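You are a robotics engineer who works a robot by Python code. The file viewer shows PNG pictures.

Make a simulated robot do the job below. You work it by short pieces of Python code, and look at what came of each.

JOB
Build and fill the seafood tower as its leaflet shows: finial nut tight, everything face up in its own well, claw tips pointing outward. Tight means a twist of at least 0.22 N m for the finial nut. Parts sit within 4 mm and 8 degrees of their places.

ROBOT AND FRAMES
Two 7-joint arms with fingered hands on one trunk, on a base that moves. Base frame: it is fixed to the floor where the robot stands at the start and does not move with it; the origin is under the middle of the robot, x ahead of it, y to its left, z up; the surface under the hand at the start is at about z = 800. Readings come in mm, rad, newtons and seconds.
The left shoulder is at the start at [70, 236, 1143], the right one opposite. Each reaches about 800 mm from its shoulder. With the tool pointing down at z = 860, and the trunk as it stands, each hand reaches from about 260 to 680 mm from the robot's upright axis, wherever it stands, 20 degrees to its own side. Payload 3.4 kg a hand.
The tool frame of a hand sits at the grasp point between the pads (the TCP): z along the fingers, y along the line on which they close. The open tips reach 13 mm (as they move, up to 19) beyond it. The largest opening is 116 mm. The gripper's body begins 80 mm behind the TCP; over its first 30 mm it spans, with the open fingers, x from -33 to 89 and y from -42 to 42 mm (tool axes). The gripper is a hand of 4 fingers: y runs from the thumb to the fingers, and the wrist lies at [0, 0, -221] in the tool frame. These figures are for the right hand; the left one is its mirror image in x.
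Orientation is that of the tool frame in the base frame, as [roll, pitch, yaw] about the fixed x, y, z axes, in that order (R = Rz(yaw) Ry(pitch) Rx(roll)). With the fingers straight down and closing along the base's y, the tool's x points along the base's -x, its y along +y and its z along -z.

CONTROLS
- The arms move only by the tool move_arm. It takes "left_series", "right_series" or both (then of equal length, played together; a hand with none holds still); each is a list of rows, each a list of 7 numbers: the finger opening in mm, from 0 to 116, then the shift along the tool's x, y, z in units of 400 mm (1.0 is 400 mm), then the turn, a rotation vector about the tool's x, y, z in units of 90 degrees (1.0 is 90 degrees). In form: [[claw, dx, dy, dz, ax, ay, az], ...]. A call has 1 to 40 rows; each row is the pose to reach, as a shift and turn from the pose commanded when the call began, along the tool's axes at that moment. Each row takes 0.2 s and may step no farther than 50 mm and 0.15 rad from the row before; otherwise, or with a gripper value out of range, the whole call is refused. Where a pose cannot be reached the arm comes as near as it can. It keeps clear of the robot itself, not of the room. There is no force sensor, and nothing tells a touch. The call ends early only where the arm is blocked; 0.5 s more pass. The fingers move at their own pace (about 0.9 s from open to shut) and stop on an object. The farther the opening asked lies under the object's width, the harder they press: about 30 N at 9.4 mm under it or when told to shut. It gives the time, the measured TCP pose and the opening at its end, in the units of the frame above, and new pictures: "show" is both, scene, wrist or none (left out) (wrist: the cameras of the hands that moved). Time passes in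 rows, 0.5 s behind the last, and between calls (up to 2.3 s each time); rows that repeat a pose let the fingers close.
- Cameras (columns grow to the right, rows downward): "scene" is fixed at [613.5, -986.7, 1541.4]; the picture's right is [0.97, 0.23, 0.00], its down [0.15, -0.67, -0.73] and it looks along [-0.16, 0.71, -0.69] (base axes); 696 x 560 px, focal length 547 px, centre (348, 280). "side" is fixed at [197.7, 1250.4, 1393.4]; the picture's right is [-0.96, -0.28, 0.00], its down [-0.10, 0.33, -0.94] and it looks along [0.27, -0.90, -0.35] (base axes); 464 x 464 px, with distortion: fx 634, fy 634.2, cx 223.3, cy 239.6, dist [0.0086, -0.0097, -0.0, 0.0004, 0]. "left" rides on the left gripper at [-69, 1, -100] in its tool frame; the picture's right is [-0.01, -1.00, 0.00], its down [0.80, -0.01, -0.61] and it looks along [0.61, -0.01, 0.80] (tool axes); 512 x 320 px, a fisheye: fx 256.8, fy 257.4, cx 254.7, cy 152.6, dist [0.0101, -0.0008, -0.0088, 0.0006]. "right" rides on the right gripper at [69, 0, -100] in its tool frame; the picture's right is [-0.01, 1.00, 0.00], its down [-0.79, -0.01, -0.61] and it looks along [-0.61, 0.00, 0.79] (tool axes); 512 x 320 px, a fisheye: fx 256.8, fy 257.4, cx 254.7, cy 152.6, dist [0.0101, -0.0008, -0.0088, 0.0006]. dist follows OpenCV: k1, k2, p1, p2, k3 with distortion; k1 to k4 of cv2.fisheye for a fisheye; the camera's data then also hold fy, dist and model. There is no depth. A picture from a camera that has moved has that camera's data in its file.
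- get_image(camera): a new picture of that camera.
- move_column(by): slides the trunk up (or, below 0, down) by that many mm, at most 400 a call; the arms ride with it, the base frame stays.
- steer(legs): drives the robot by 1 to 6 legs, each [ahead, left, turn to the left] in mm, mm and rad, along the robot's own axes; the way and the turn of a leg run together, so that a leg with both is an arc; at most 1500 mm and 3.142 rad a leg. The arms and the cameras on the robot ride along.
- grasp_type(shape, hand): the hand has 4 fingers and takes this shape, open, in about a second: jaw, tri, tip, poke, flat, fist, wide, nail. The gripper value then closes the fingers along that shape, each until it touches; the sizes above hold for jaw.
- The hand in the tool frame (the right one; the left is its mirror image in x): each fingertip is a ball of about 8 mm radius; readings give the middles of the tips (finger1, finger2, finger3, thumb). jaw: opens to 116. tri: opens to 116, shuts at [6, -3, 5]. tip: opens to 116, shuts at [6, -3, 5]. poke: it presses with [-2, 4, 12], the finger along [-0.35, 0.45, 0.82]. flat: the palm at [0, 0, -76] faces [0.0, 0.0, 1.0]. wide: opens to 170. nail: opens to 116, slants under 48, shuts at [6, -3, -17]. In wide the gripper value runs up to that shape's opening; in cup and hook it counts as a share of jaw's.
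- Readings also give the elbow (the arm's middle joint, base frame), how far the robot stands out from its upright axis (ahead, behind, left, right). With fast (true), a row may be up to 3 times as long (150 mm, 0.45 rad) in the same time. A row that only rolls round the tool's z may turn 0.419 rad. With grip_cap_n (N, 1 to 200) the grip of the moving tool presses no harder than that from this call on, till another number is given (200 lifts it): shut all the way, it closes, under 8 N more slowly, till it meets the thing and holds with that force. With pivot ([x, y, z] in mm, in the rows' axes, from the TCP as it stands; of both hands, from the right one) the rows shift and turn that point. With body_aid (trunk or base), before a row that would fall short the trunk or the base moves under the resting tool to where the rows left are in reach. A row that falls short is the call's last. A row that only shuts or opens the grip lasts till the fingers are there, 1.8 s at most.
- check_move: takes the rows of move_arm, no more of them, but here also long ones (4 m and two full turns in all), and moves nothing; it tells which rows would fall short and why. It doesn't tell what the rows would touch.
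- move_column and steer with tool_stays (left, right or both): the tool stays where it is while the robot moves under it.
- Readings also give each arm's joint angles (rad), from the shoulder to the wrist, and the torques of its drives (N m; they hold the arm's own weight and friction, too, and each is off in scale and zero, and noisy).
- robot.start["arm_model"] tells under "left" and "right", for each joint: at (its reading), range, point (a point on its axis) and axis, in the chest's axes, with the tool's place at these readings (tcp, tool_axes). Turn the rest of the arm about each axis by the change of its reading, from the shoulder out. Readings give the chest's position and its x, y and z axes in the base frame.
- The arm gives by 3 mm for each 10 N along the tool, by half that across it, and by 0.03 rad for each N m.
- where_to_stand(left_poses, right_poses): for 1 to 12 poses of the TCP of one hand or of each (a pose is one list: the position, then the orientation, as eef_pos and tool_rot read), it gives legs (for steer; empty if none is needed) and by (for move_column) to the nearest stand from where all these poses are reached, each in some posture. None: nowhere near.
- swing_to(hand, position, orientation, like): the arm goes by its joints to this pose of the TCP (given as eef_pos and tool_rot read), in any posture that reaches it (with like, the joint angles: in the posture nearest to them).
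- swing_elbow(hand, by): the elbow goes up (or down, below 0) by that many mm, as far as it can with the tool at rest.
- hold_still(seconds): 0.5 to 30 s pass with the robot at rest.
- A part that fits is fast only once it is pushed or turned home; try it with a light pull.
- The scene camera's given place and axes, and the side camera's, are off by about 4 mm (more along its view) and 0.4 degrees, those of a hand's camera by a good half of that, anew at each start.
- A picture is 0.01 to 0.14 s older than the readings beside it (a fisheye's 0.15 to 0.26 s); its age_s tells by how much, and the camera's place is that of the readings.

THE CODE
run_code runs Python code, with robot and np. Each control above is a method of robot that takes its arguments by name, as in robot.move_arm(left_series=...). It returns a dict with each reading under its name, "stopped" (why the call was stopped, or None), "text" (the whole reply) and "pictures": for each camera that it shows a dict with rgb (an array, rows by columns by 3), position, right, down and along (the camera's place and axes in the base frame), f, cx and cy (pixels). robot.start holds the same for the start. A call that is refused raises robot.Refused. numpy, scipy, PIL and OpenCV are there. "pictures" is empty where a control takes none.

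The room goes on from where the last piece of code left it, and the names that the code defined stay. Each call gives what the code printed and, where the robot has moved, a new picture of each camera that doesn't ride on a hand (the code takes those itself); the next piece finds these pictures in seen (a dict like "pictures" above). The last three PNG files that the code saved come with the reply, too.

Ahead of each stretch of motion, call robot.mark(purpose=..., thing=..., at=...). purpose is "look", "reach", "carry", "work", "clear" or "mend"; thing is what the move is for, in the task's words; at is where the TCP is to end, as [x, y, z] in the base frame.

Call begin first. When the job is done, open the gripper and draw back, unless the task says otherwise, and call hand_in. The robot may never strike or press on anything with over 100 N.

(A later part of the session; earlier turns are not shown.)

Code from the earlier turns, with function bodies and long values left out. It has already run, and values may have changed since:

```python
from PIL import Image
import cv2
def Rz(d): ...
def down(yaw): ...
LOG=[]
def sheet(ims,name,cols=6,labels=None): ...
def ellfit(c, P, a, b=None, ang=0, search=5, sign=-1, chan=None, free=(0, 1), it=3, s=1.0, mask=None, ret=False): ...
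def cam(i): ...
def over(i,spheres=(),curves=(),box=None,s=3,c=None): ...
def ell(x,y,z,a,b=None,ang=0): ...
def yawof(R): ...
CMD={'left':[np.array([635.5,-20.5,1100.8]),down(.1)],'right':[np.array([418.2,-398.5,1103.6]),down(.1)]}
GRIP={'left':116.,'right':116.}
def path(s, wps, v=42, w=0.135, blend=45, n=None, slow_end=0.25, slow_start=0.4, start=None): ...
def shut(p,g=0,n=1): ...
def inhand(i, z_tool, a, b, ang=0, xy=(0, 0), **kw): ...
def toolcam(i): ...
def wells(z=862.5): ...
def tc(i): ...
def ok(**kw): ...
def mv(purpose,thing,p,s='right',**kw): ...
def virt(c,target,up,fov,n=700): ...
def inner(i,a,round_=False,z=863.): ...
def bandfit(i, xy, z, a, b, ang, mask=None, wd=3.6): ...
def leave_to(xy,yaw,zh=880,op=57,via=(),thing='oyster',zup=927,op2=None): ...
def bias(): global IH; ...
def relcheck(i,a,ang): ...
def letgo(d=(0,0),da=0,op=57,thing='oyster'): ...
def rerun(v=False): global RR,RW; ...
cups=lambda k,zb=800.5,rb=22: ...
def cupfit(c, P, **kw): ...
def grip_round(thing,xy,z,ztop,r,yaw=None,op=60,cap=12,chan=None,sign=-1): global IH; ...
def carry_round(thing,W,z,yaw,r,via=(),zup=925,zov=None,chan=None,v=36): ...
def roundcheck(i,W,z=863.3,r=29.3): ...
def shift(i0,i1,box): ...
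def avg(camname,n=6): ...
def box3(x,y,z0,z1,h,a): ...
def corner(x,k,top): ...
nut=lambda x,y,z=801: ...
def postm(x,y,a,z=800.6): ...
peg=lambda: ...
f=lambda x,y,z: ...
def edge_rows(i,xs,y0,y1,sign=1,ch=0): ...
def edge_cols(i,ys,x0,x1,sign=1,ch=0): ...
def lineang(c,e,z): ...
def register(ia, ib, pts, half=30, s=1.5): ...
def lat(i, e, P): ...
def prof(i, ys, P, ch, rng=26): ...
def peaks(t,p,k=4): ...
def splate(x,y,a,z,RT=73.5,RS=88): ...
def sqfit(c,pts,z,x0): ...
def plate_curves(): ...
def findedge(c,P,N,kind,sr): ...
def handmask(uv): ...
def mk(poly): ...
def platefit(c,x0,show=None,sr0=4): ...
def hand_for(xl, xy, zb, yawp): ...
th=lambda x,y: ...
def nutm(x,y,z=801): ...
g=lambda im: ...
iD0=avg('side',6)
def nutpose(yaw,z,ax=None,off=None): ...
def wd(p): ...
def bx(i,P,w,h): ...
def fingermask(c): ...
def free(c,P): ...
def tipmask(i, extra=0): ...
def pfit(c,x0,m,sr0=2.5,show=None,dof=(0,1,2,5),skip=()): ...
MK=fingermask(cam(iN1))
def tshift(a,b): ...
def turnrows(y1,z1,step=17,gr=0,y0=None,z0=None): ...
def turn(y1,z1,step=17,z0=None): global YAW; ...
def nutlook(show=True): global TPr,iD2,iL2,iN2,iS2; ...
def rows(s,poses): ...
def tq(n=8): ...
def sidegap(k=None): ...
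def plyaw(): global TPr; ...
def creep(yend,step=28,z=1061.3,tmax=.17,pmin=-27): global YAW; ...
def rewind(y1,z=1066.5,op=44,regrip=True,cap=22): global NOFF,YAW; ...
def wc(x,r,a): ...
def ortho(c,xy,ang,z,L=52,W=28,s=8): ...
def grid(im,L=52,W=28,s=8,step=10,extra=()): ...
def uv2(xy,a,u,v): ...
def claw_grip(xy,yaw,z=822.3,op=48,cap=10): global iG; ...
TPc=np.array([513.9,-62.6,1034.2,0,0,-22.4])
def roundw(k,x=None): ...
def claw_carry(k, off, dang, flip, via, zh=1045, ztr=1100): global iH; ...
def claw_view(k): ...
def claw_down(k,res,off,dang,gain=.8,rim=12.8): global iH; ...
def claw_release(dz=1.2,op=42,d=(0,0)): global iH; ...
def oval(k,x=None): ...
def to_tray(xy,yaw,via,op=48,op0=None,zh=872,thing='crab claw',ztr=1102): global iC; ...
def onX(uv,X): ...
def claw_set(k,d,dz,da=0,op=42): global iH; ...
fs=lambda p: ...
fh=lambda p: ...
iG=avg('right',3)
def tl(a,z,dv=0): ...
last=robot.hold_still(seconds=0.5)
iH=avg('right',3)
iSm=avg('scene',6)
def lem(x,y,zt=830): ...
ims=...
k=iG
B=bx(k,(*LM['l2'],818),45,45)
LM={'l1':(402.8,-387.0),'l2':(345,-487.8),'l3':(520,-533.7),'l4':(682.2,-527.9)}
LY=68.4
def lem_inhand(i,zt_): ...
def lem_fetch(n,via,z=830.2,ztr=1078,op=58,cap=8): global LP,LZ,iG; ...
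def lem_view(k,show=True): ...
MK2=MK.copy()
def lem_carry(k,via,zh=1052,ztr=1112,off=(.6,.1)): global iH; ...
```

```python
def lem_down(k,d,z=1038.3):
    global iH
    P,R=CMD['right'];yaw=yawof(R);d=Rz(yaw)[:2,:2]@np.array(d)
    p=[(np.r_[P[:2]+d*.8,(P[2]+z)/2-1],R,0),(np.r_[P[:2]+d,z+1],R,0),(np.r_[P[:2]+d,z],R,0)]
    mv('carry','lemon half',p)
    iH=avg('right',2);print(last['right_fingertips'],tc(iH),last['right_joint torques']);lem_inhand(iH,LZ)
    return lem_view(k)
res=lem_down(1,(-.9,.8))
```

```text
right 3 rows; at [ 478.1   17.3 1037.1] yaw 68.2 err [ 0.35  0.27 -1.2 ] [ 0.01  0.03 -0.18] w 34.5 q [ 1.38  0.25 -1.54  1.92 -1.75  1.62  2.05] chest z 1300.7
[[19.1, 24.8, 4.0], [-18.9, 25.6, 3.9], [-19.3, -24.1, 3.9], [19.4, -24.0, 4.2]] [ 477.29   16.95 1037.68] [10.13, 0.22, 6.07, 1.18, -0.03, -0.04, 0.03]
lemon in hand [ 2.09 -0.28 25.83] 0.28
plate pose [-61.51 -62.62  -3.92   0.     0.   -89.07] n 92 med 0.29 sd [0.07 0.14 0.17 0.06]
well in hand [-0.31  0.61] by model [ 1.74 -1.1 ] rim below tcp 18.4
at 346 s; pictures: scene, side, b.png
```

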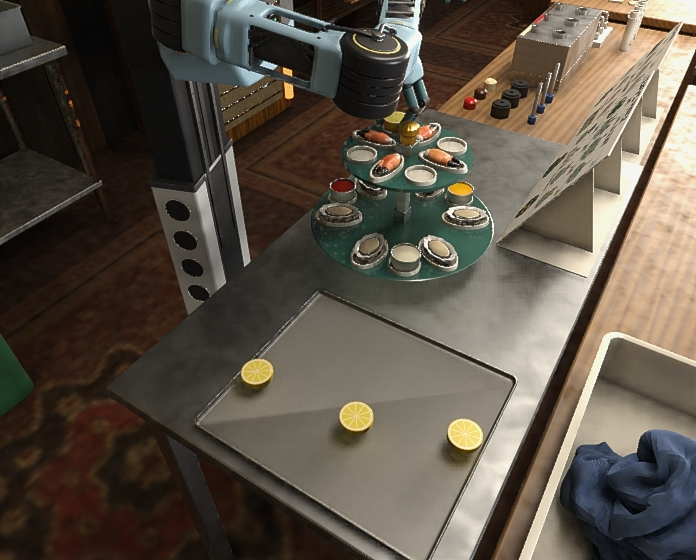

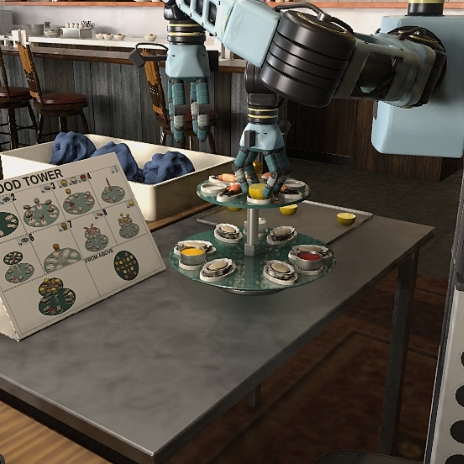

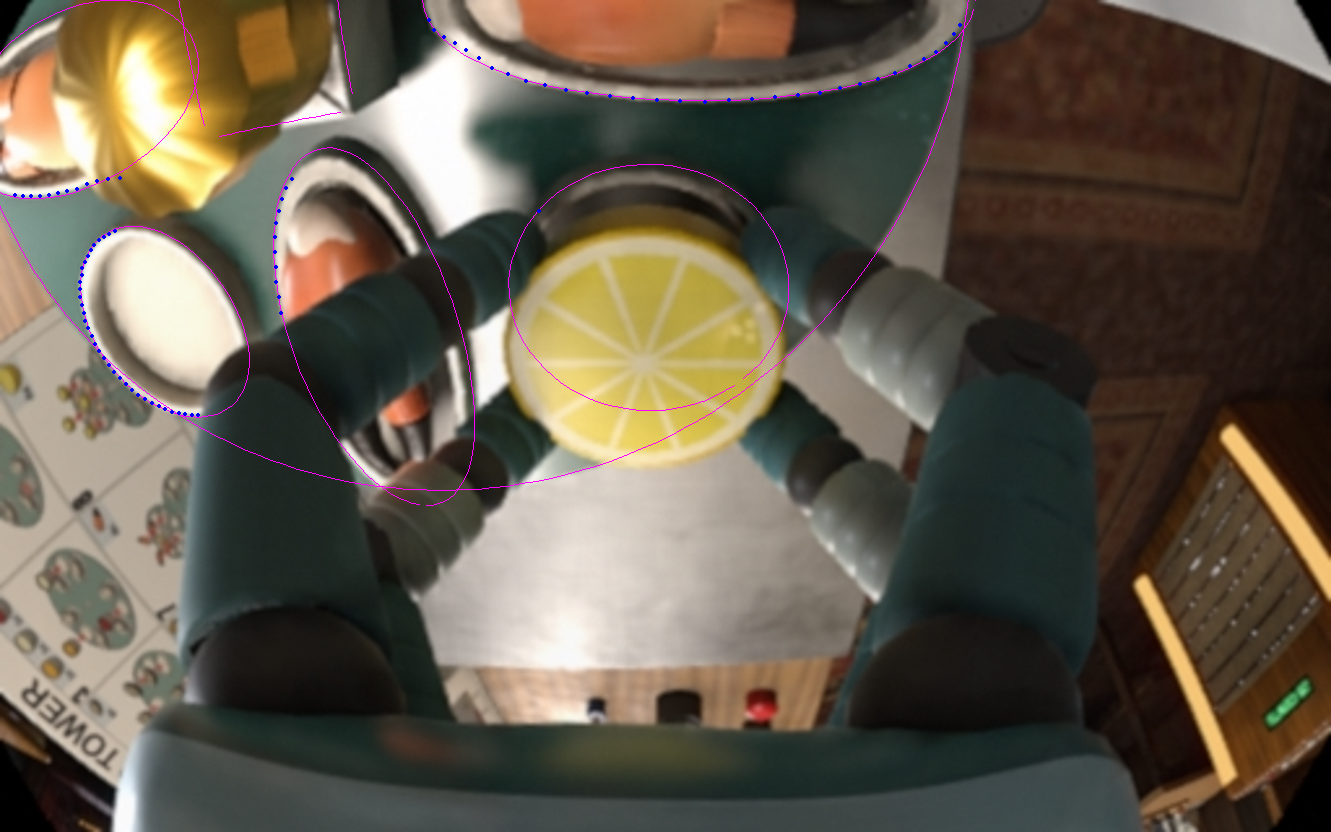

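```python
def lem_open(k,d=(0,0),op=52):
    global iH
    P,R=CMD['right']
    if np.hypot(*d)>0:
        P=P+np.r_[Rz(yawof(R))[:2,:2]@np.array(d),0];mv('carry','lemon half',[(P,R,0),(P,R,op)])
    else:mv('clear','lemon half',[(P,R,op)])
    iH=avg('right',2);lem_inhand(iH,LZ)
    return lem_view(k)
res=lem_open(1)
iDm=avg('side',4);Image.fromarray(g(over(iDm,box=(225,160,295,210),s=12,curves=lem(*roundw(1),1039)))).save('a.png')
```

```text
right 1 rows; at [ 478.    17.3 1037.2] yaw 68.2 err [ 0.25  0.27 -1.1 ] [ 0.01  0.03 -0.18] w 52.2 q [ 1.38  0.25 -1.54  1.92 -1.75  1.62  2.05] chest z 1300.7
lemon in hand [ 0.77 -0.3  25.69] 0.1
plate pose [-61.36 -62.43  -2.64   0.     0.   -89.03] n 83 med 0.23 sd [0.06 0.13 0.16 0.04]
well in hand [-0.2   0.85] by model [ 1.77 -1.17] rim below tcp 17.1
at 347 s; pictures: scene, side, b.png, a.png
```

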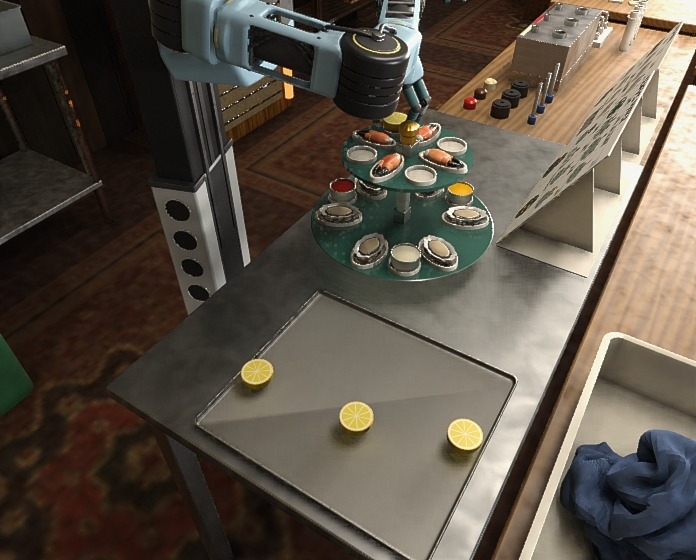

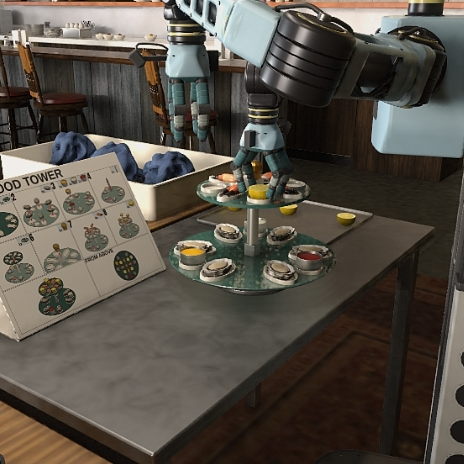

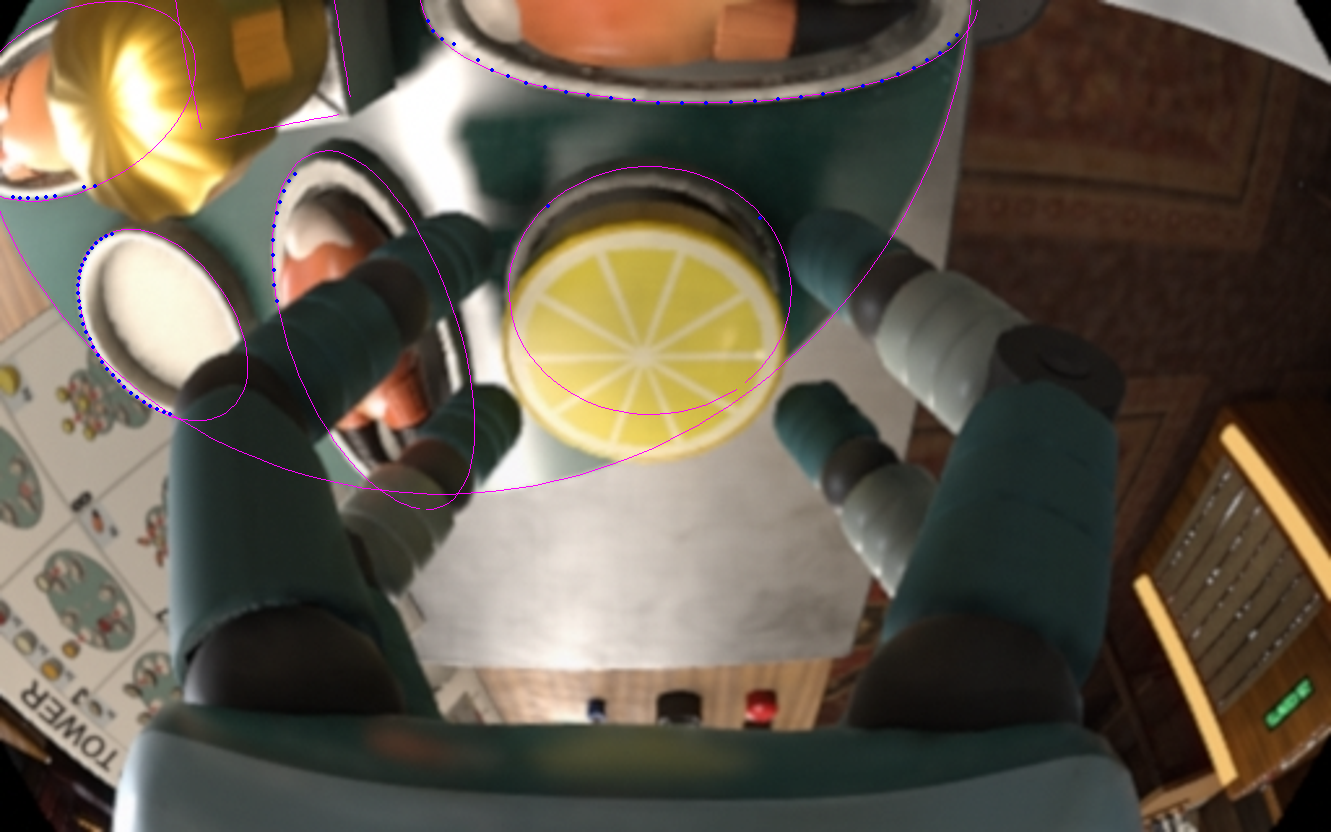

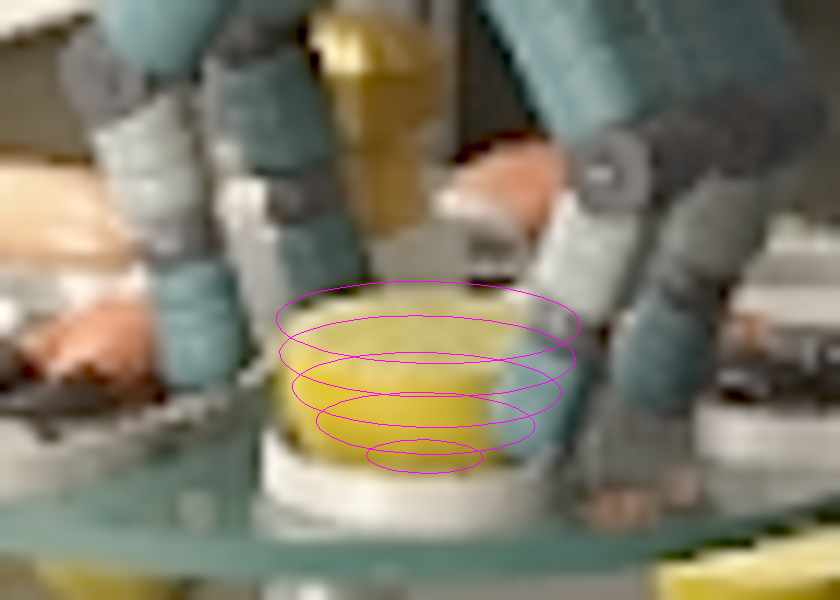

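```python
lem_fetch('l3',[((497,-215,1100),down(LY),None),((512,-420,990),None,56)],ztr=1100,z=831)
```

```text
21 291.0
right 22 rows; at [ 519.8 -532.7  830.3] yaw 68.2 err [-0.2  1.  -0.7] [ 0.16  0.1  -0.18] w 34.5 q [ 1.    1.34 -1.7   1.36 -1.55  0.87  0.4 ] chest z 1299.0
[[19.8, 24.4, 4.0], [-19.6, 24.9, 4.2], [-17.9, -24.1, 4.0], [18.3, -23.7, 3.2]] [ 519.1  -533.33  830.58]
lemon in hand [ 1.89  0.3  25.91] 0.3
at 354 s; pictures: scene, side, a.png
```

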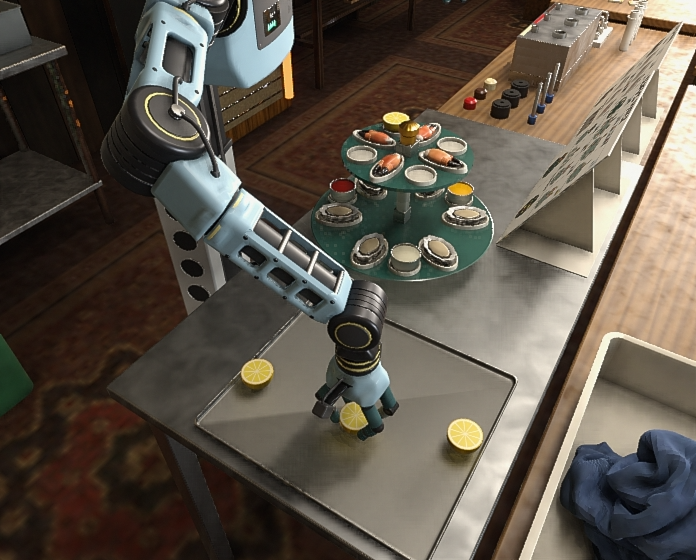

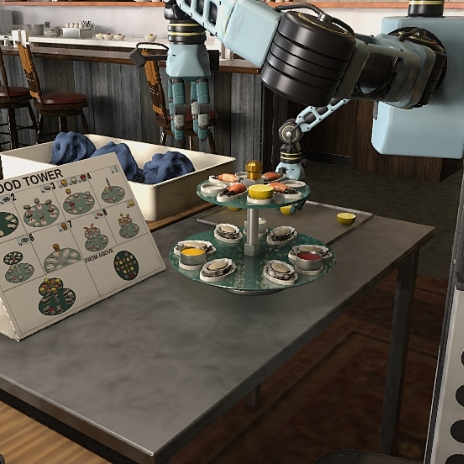

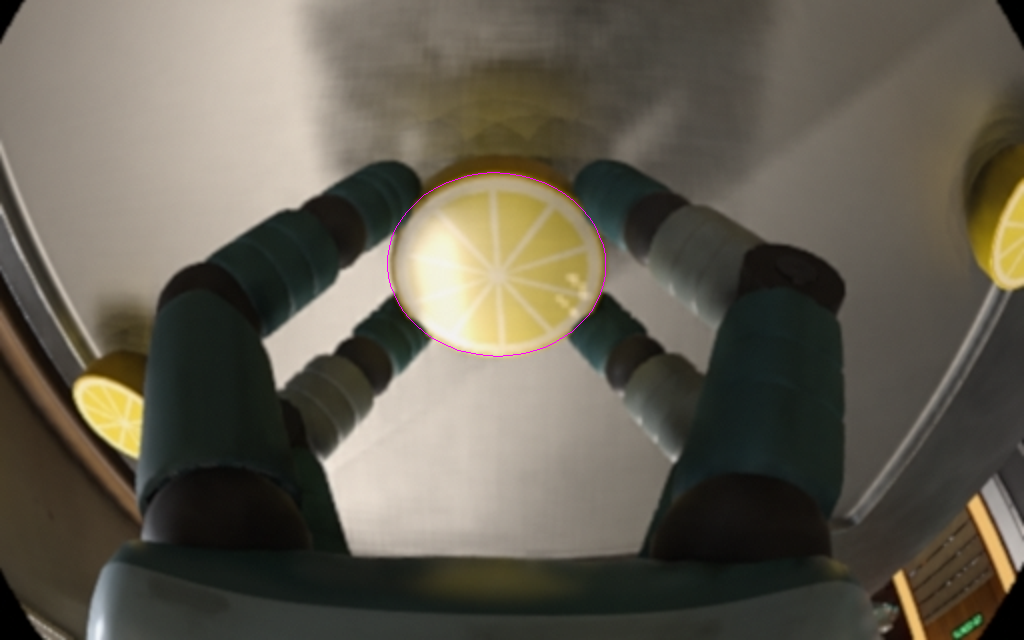

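```python
TPc[5]=-21.0
res=lem_carry(0,[((570,-330,1040),None,0),((595,-215,1092),None,0)],ztr=1092,off=(.9,0))
```

```text
372.0 19
right 19 rows; at [ 594.   -27.3 1052.6] yaw 68.2 err [0.04 0.34 0.6 ] [ 0.12 -0.01 -0.18] w 34.5 q [ 1.41  0.33 -1.46  1.61 -1.72  1.63  1.66] chest z 1299.2
[[19.8, 24.4, 4.0], [-19.6, 24.9, 4.2], [-17.9, -24.1, 4.0], [18.3, -23.7, 3.2]] [ 593.44  -27.25 1052.39]
lemon in hand [ 2.02 -0.4  26.18] 0.31
plate pose [-63.21  59.16 -18.85   0.     0.   -89.68] n 86 med 0.27 sd [0.05 0.07 0.18 0.04]
well in hand [-0.64 -2.72] by model [ 0.73 -0.63] rim below tcp 33.3
at 359 s; pictures: scene, side, b.png
```

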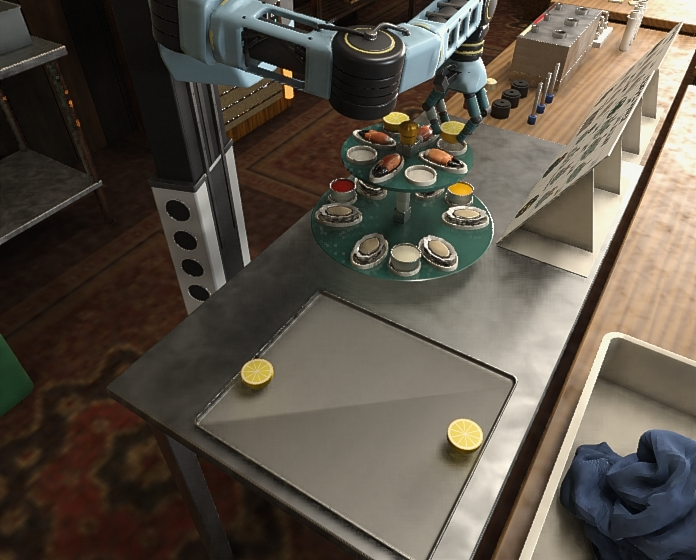

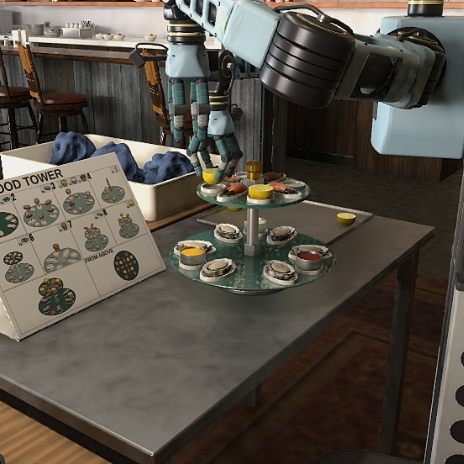

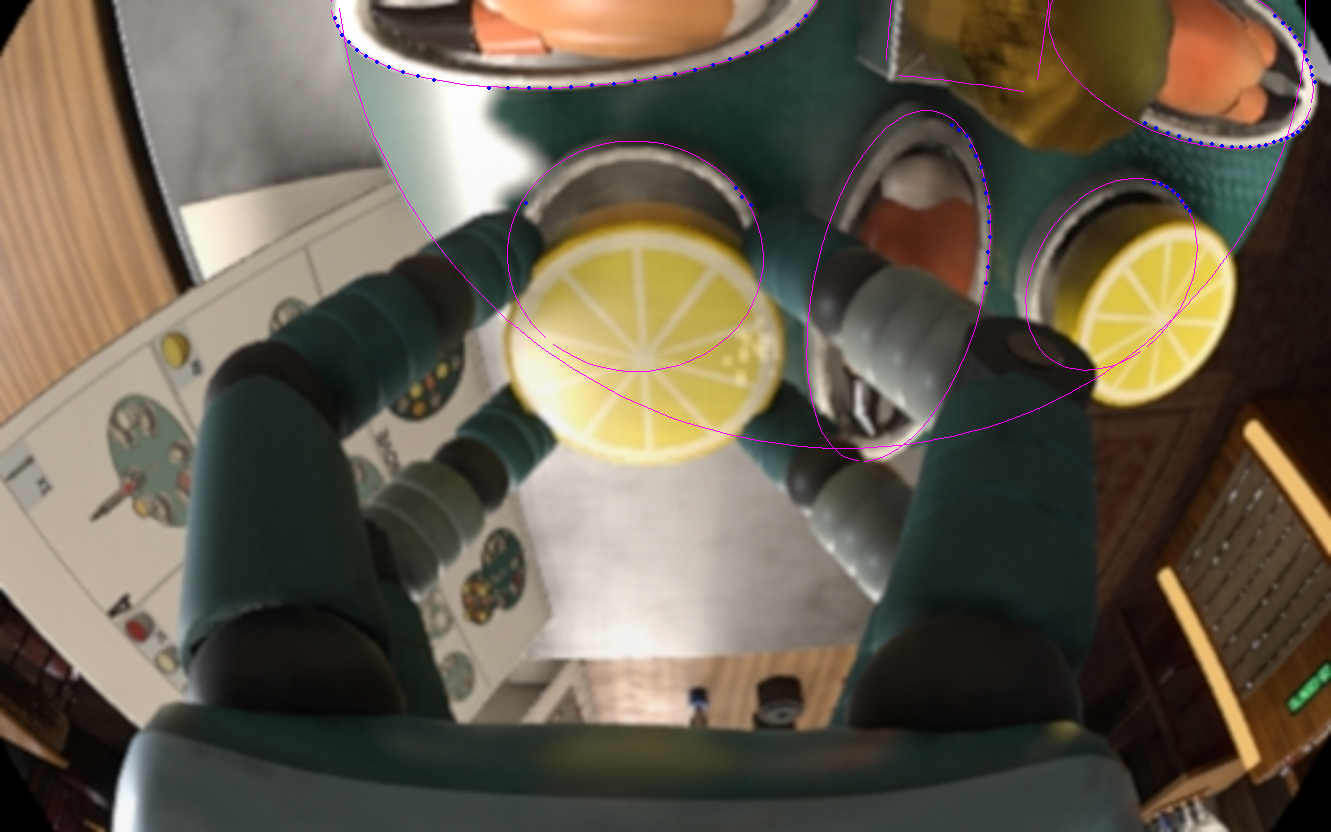

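```python
res=lem_down(0,(0,-2.0),z=1037.6)
```

```text
right 3 rows; at [ 594.5  -28.4 1037.3] yaw 68.2 err [-1.32 -0.02 -0.3 ] [ 0.05  0.14 -0.18] w 34.8 q [ 1.39  0.33 -1.48  1.61 -1.74  1.61  1.65] chest z 1299.2
[[19.8, 24.4, 4.0], [-19.6, 24.9, 4.2], [-17.9, -24.1, 4.0], [18.3, -23.7, 3.2]] [ 594.22  -28.61 1037.9 ] [11.96, 0.09, 6.4, 0.61, -0.06, -0.06, -0.02]
lemon in hand [ 1.88 -0.36 26.13] 0.3
plate pose [-61.24  60.85  -4.89   0.     0.   -89.64] n 73 med 0.32 sd [0.05 0.05 0.15 0.04]
well in hand [ 1.38 -0.97] by model [1.7 0.6] rim below tcp 19.4
at 360 s; pictures: scene, side, b.png
```

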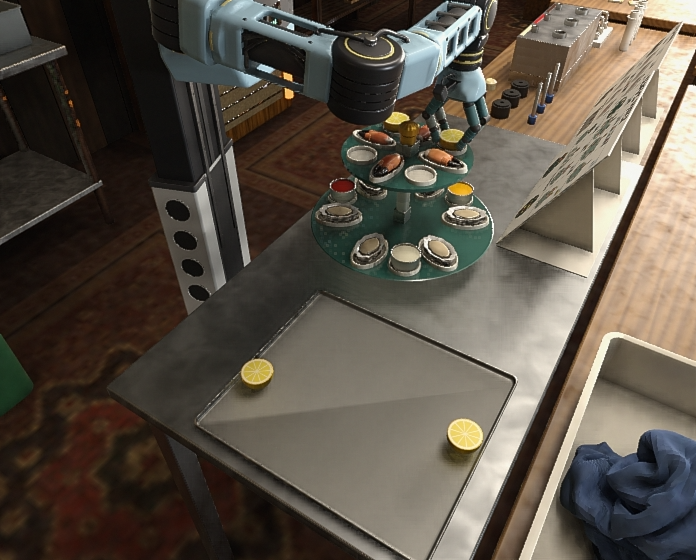

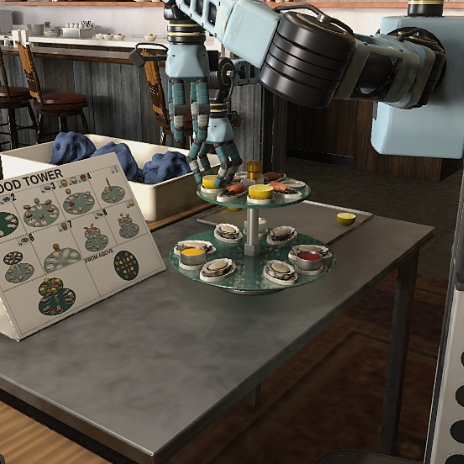

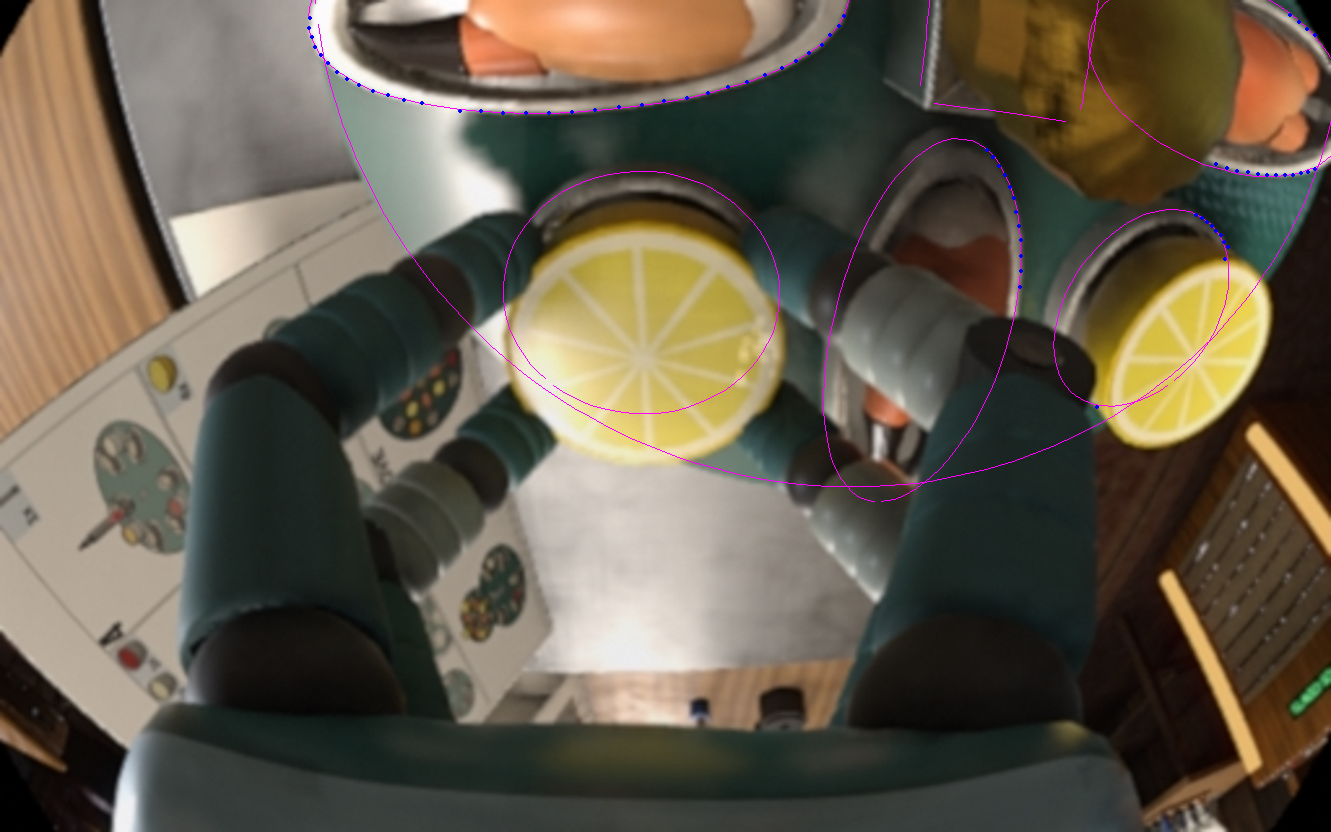

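```python
res=lem_open(0)
```

```text
right 1 rows; at [ 594.9  -28.4 1037.3] yaw 68.2 err [-0.92 -0.02 -0.3 ] [ 0.01  0.03 -0.18] w 52.3 q [ 1.39  0.33 -1.48  1.6  -1.74  1.61  1.65] chest z 1299.2
lemon in hand [ 1.8   0.07 26.29] 0.1
plate pose [-61.41  61.25  -4.25   0.     0.   -89.59] n 71 med 0.28 sd [0.05 0.05 0.13 0.04]
well in hand [ 1.26 -0.53] by model [1.58 0.93] rim below tcp 18.8
at 361 s; pictures: scene, side, b.png
```

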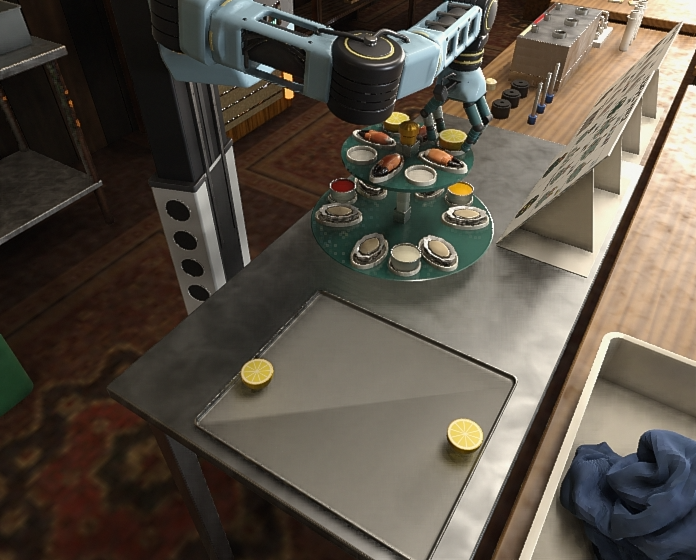

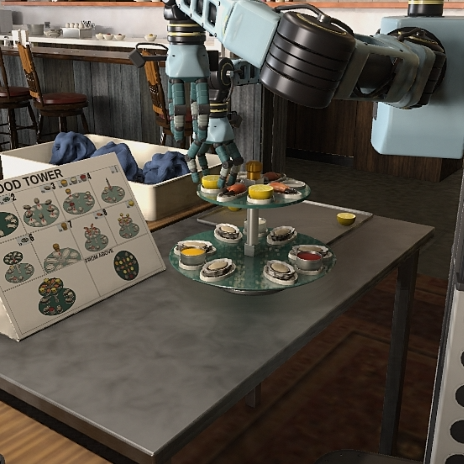

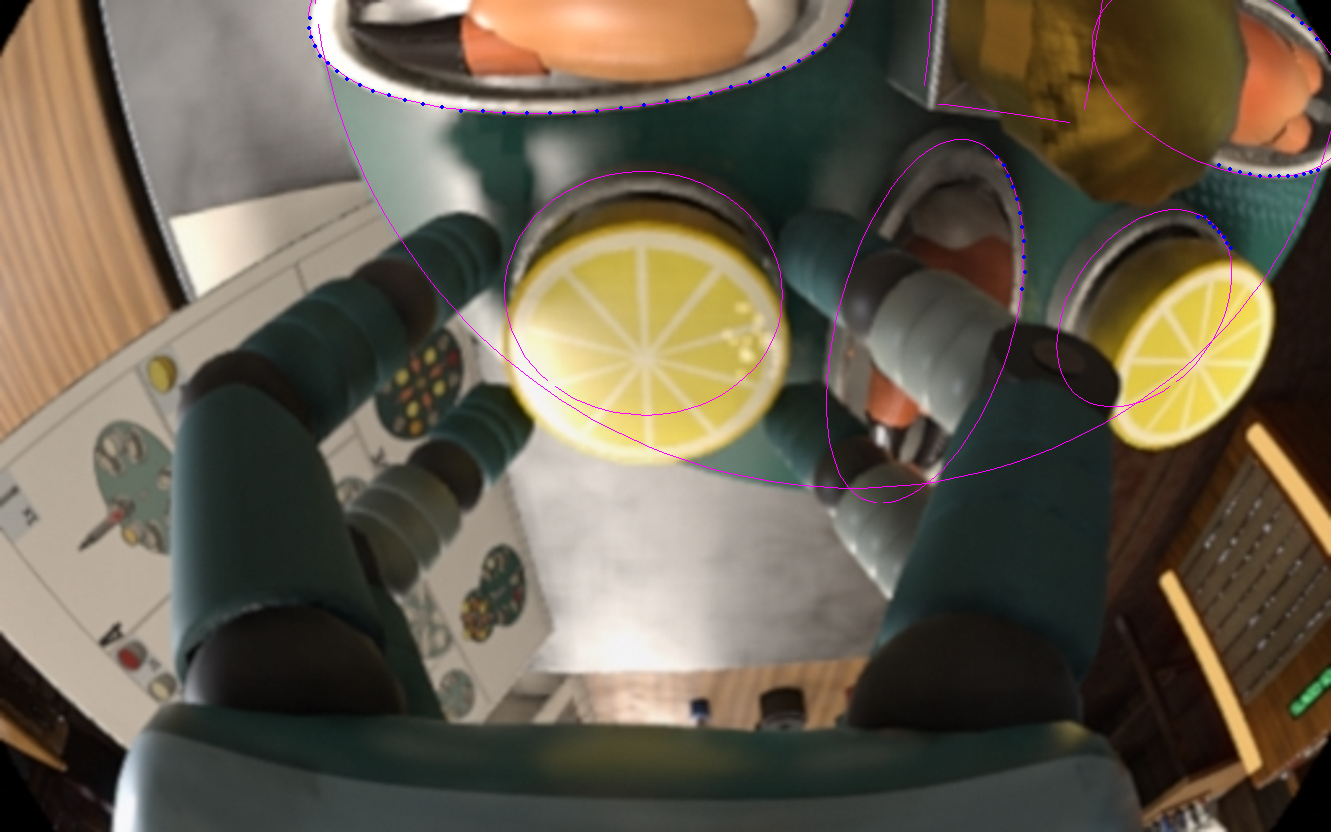

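```python
lem_fetch('l2',[((560,-215,1096),down(LY),None),((440,-405,990),None,56)],ztr=1094,z=830.6)
```

```text
20 289.0
right 21 rows; at [ 344.5 -487.3  831.6] yaw 68.2 err [-0.5  0.5  1. ] [ 0.16  0.1  -0.18] w 36.2 q [ 0.94  1.78 -1.96  1.97 -1.96  0.61  0.75] chest z 1299.2
[[19.1, 25.5, 4.4], [-19.6, 26.0, 4.5], [-18.6, -24.7, 4.4], [18.7, -24.3, 4.7]] [ 344.44 -487.78  831.39]
lemon in hand [ 2.07  0.42 25.6 ] 0.29
at 368 s; pictures: scene, side, a.png
```

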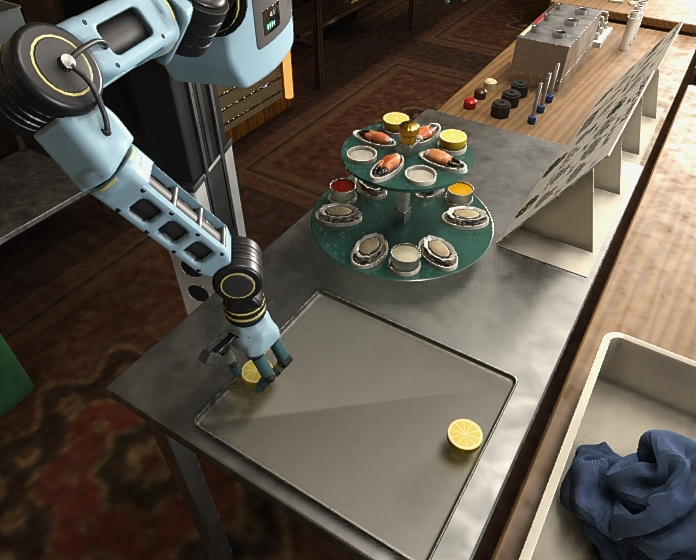

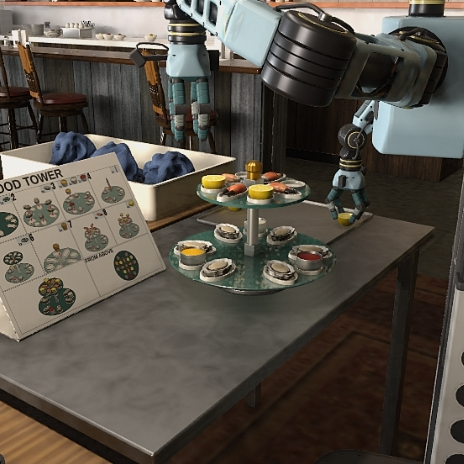

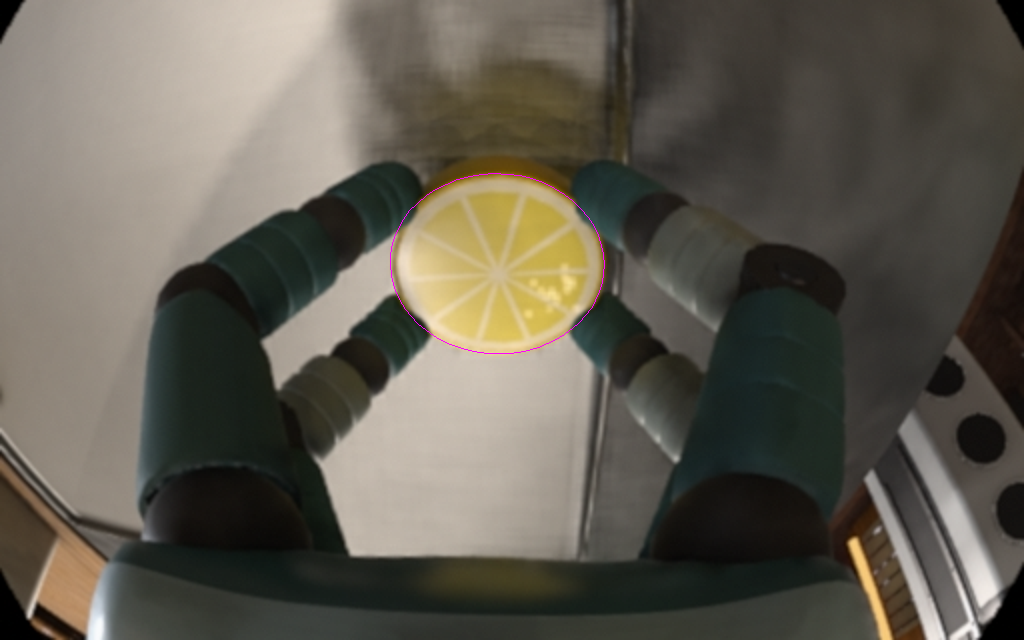

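```python
res=lem_carry(2,[((455,-385,1000),None,0),((480,-235,1090),None,0)],ztr=1088,off=(.9,0),zh=1053)
```

```text
263.0 17
right 17 rows; at [ 433.6  -98.8 1052.9] yaw 68.2 err [ 0.42  0.43 -0.1 ] [ 0.16  0.1  -0.18] w 35.5 q [ 1.38  0.7  -1.5   2.38 -1.71  1.64  2.05] chest z 1299.9
[[18.6, 23.8, 3.8], [-19.1, 25.7, 3.8], [-18.6, -24.7, 4.4], [18.7, -24.3, 4.7]] [ 433.19  -99.61 1052.97]
lemon in hand [ 2.22 -0.25 25.61] 0.3
plate pose [ 63.16 -60.96 -17.93   0.     0.   -89.49] n 78 med 0.18 sd [0.11 0.15 0.15 0.06]
well in hand [0.38 0.71] by model [1.25 0.16] rim below tcp 32.4
at 372 s; pictures: scene, side, b.png
```

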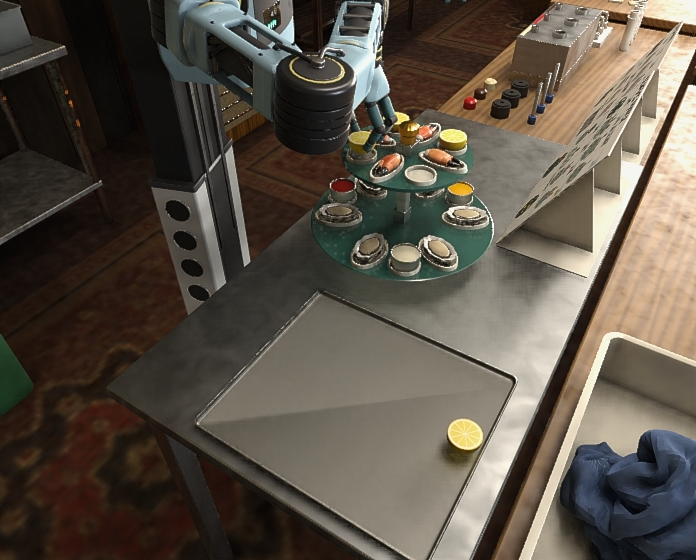

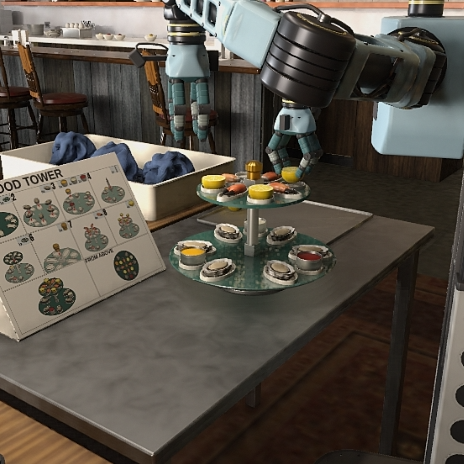

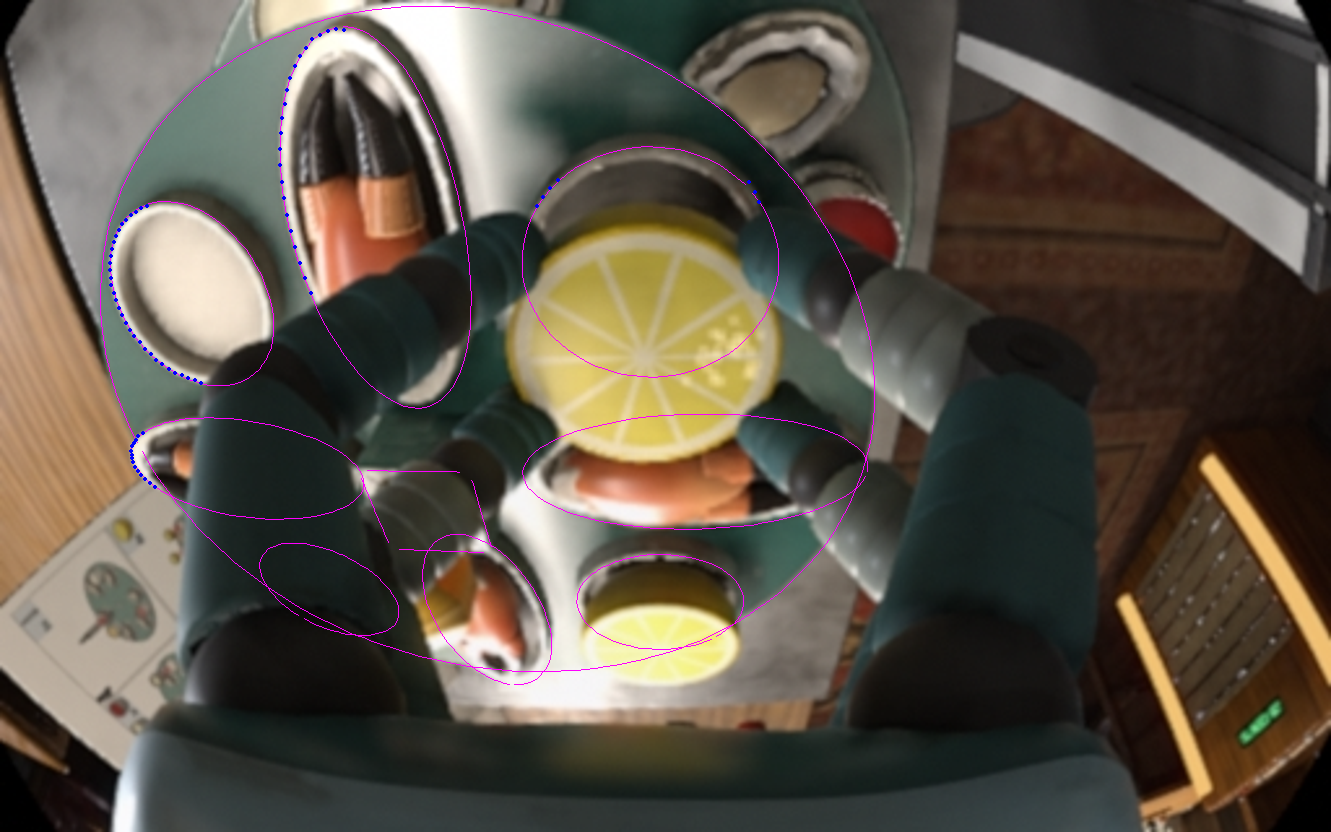

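```python
res=lem_down(2,(0,.7),z=1038.8)
```

```text
right 3 rows; at [ 432.7  -98.6 1038.9] yaw 68.2 err [0.17 0.37 0.1 ] [ 0.12 -0.01 -0.18] w 35.5 q [ 1.35  0.7  -1.53  2.38 -1.76  1.62  2.05] chest z 1299.9
[[18.6, 23.8, 3.8], [-19.1, 25.7, 3.8], [-18.6, -24.7, 4.4], [18.7, -24.3, 4.7]] [ 431.8   -99.05 1039.33] [8.05, 1.01, 4.79, 1.2, -0.01, 0.02, -0.01]
lemon in hand [ 2.14 -0.28 25.61] 0.3
plate pose [ 64.89 -62.17  -6.13   0.     0.   -89.61] n 70 med 0.17 sd [0.14 0.22 0.19 0.06]
well in hand [ 2.24 -0.37] by model [ 1.24 -1.34] rim below tcp 20.6
at 373 s; pictures: scene, side, b.png
```

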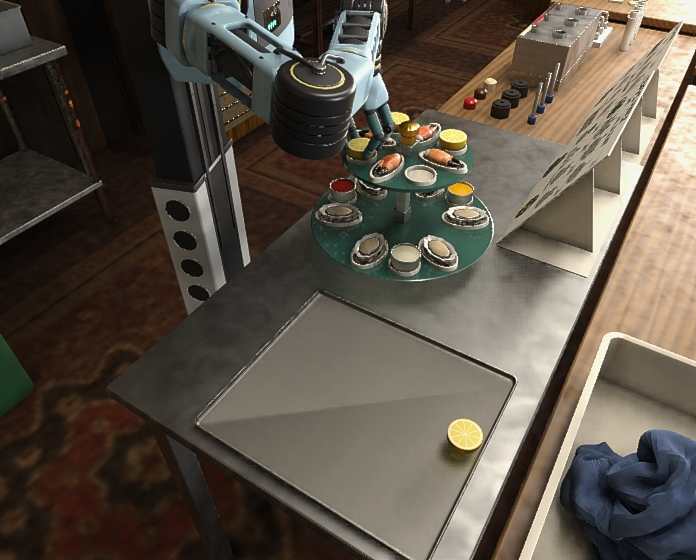

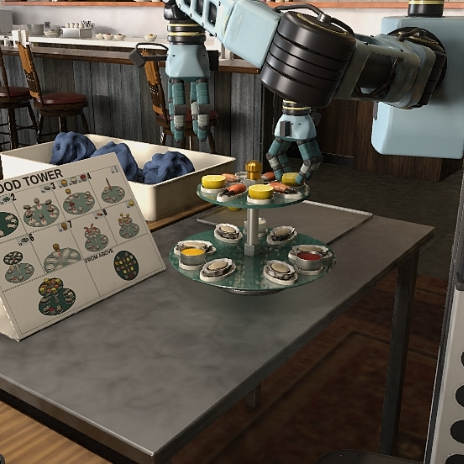

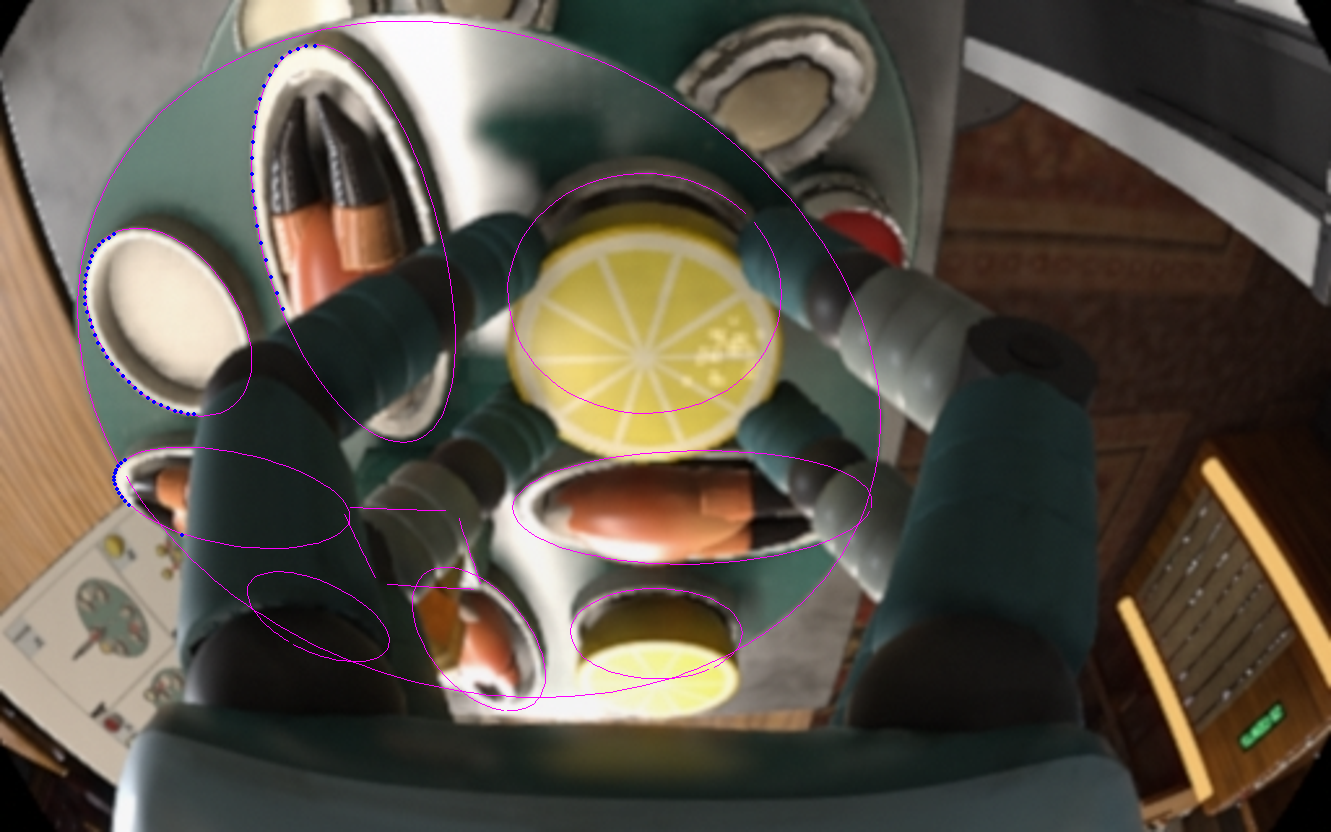

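```python
res=lem_open(2)
P0=CMD['right'][0];xy=LM['l4']
for zz in (831,860,890,910):
    p=path('right',[((*P0[:2],1092),None,52),((520,-250,1085),None,None),((640,-470,990),None,56),((*xy,max(zz+30,905)),down(LY),58),((*xy,zz),None,58)],blend=40)
    print(zz,wd(p).max(),ok(right=p))
print(last['text'])
```

```text
right 1 rows; at [ 432.1 -100.1 1038.3] yaw 68.2 err [-0.43 -1.13 -0.5 ] [ 0.12 -0.01 -0.18] w 52.4 q [ 1.35  0.7  -1.53  2.38 -1.76  1.62  2.05] chest z 1299.8
lemon in hand [ 3.07  0.05 26.5 ] 0.11
plate pose [ 64.93 -61.83  -2.23   0.     0.   -89.7 ] n 65 med 0.18 sd [0.16 0.25 0.21 0.06]
well in hand [2.38 0.07] by model [ 1.16 -0.89] rim below tcp 16.7
right hand would fall short: row 16, 17, 18 (row 16: the arm is stretched; short by 12.0 mm and 0.0 rad; the last pose is in reach with the trunk moved by -100.0 mm; with body_aid the robot looks for a place from which the rows are in reach)
right fingertips at the last pose, as now bent (base frame): [[643.0, -533.0, 827.0], [657.0, -498.0, 827.0], [720.0, -523.0, 827.0], [706.0, -558.0, 827.0]]
831 603.0 False
right hand would fall short: row 17, 18 (row 17: the arm is stretched; short by 12.0 mm and 0.0 rad; the last pose is in reach with the trunk moved by -50.0 mm; with body_aid the robot looks for a place from which the rows are in reach)
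right fingertips at the last pose, as now bent (base frame): [[643.0, -533.0, 856.0], [657.0, -498.0, 856.0], [720.0, -523.0, 856.0], [706.0, -558.0, 856.0]]
860 591.0 False
890 581.0 True
910 575.0 True
t: 374.2
left_eef_pos: [539.5, 281.3, 1201.6]
left_tool_rot: [-3.139, -0.005, -2.683]
left_grip_width: 40.3
left_shape: jaw
left_fingertips: [[-19.4, 28.3, 5.2], [18.7, 28.1, 5.4], [19.0, -28.7, 5.0], [-17.4, -29.1, 5.5]]
left_joint angles: [1.833, 1.239, -1.459, 2.014, -1.328, 1.854, -0.298]
left_joint torques: [9.63, -2.2, 5.73, -0.67, 0.11, -0.03, -0.01]
left_elbow: [317.7, 468.6, 1329.8]
right_eef_pos: [432.1, -100.1, 1038.3]
right_tool_rot: [3.141, 0.002, -1.951]
right_grip_width: 52.4
right_shape: tri
right_fingertips: [[19.2, 34.9, 4.4], [-18.4, 34.4, 3.7], [-18.6, -34.0, 3.6], [19.2, -34.3, 4.4]]
right_joint angles: [1.351, 0.703, -1.532, 2.379, -1.765, 1.618, 2.051]
right_joint torques: [8.75, 0.49, 5.1, 0.81, 0.03, 0.03, -0.01]
right_elbow: [432.5, -405.0, 1255.0]
right joints allow a turn about the tool's z of: [1.047, -5.061]
trunk travel left (down, up): [-807.0, 133.0]
robot x, y, heading: [139.5, -16.0, 0.003]
stands out: [493.0, 263.0, 553.0, 451.0]
chest position: [141.9, -13.7, 1299.8]
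chest axes: [[1.0, 0.0026, -0.0021], [-0.0026, 1.0, -0.0007], [0.0021, 0.0007, 1.0]]
at 374 s; pictures: scene, side, b.png
```

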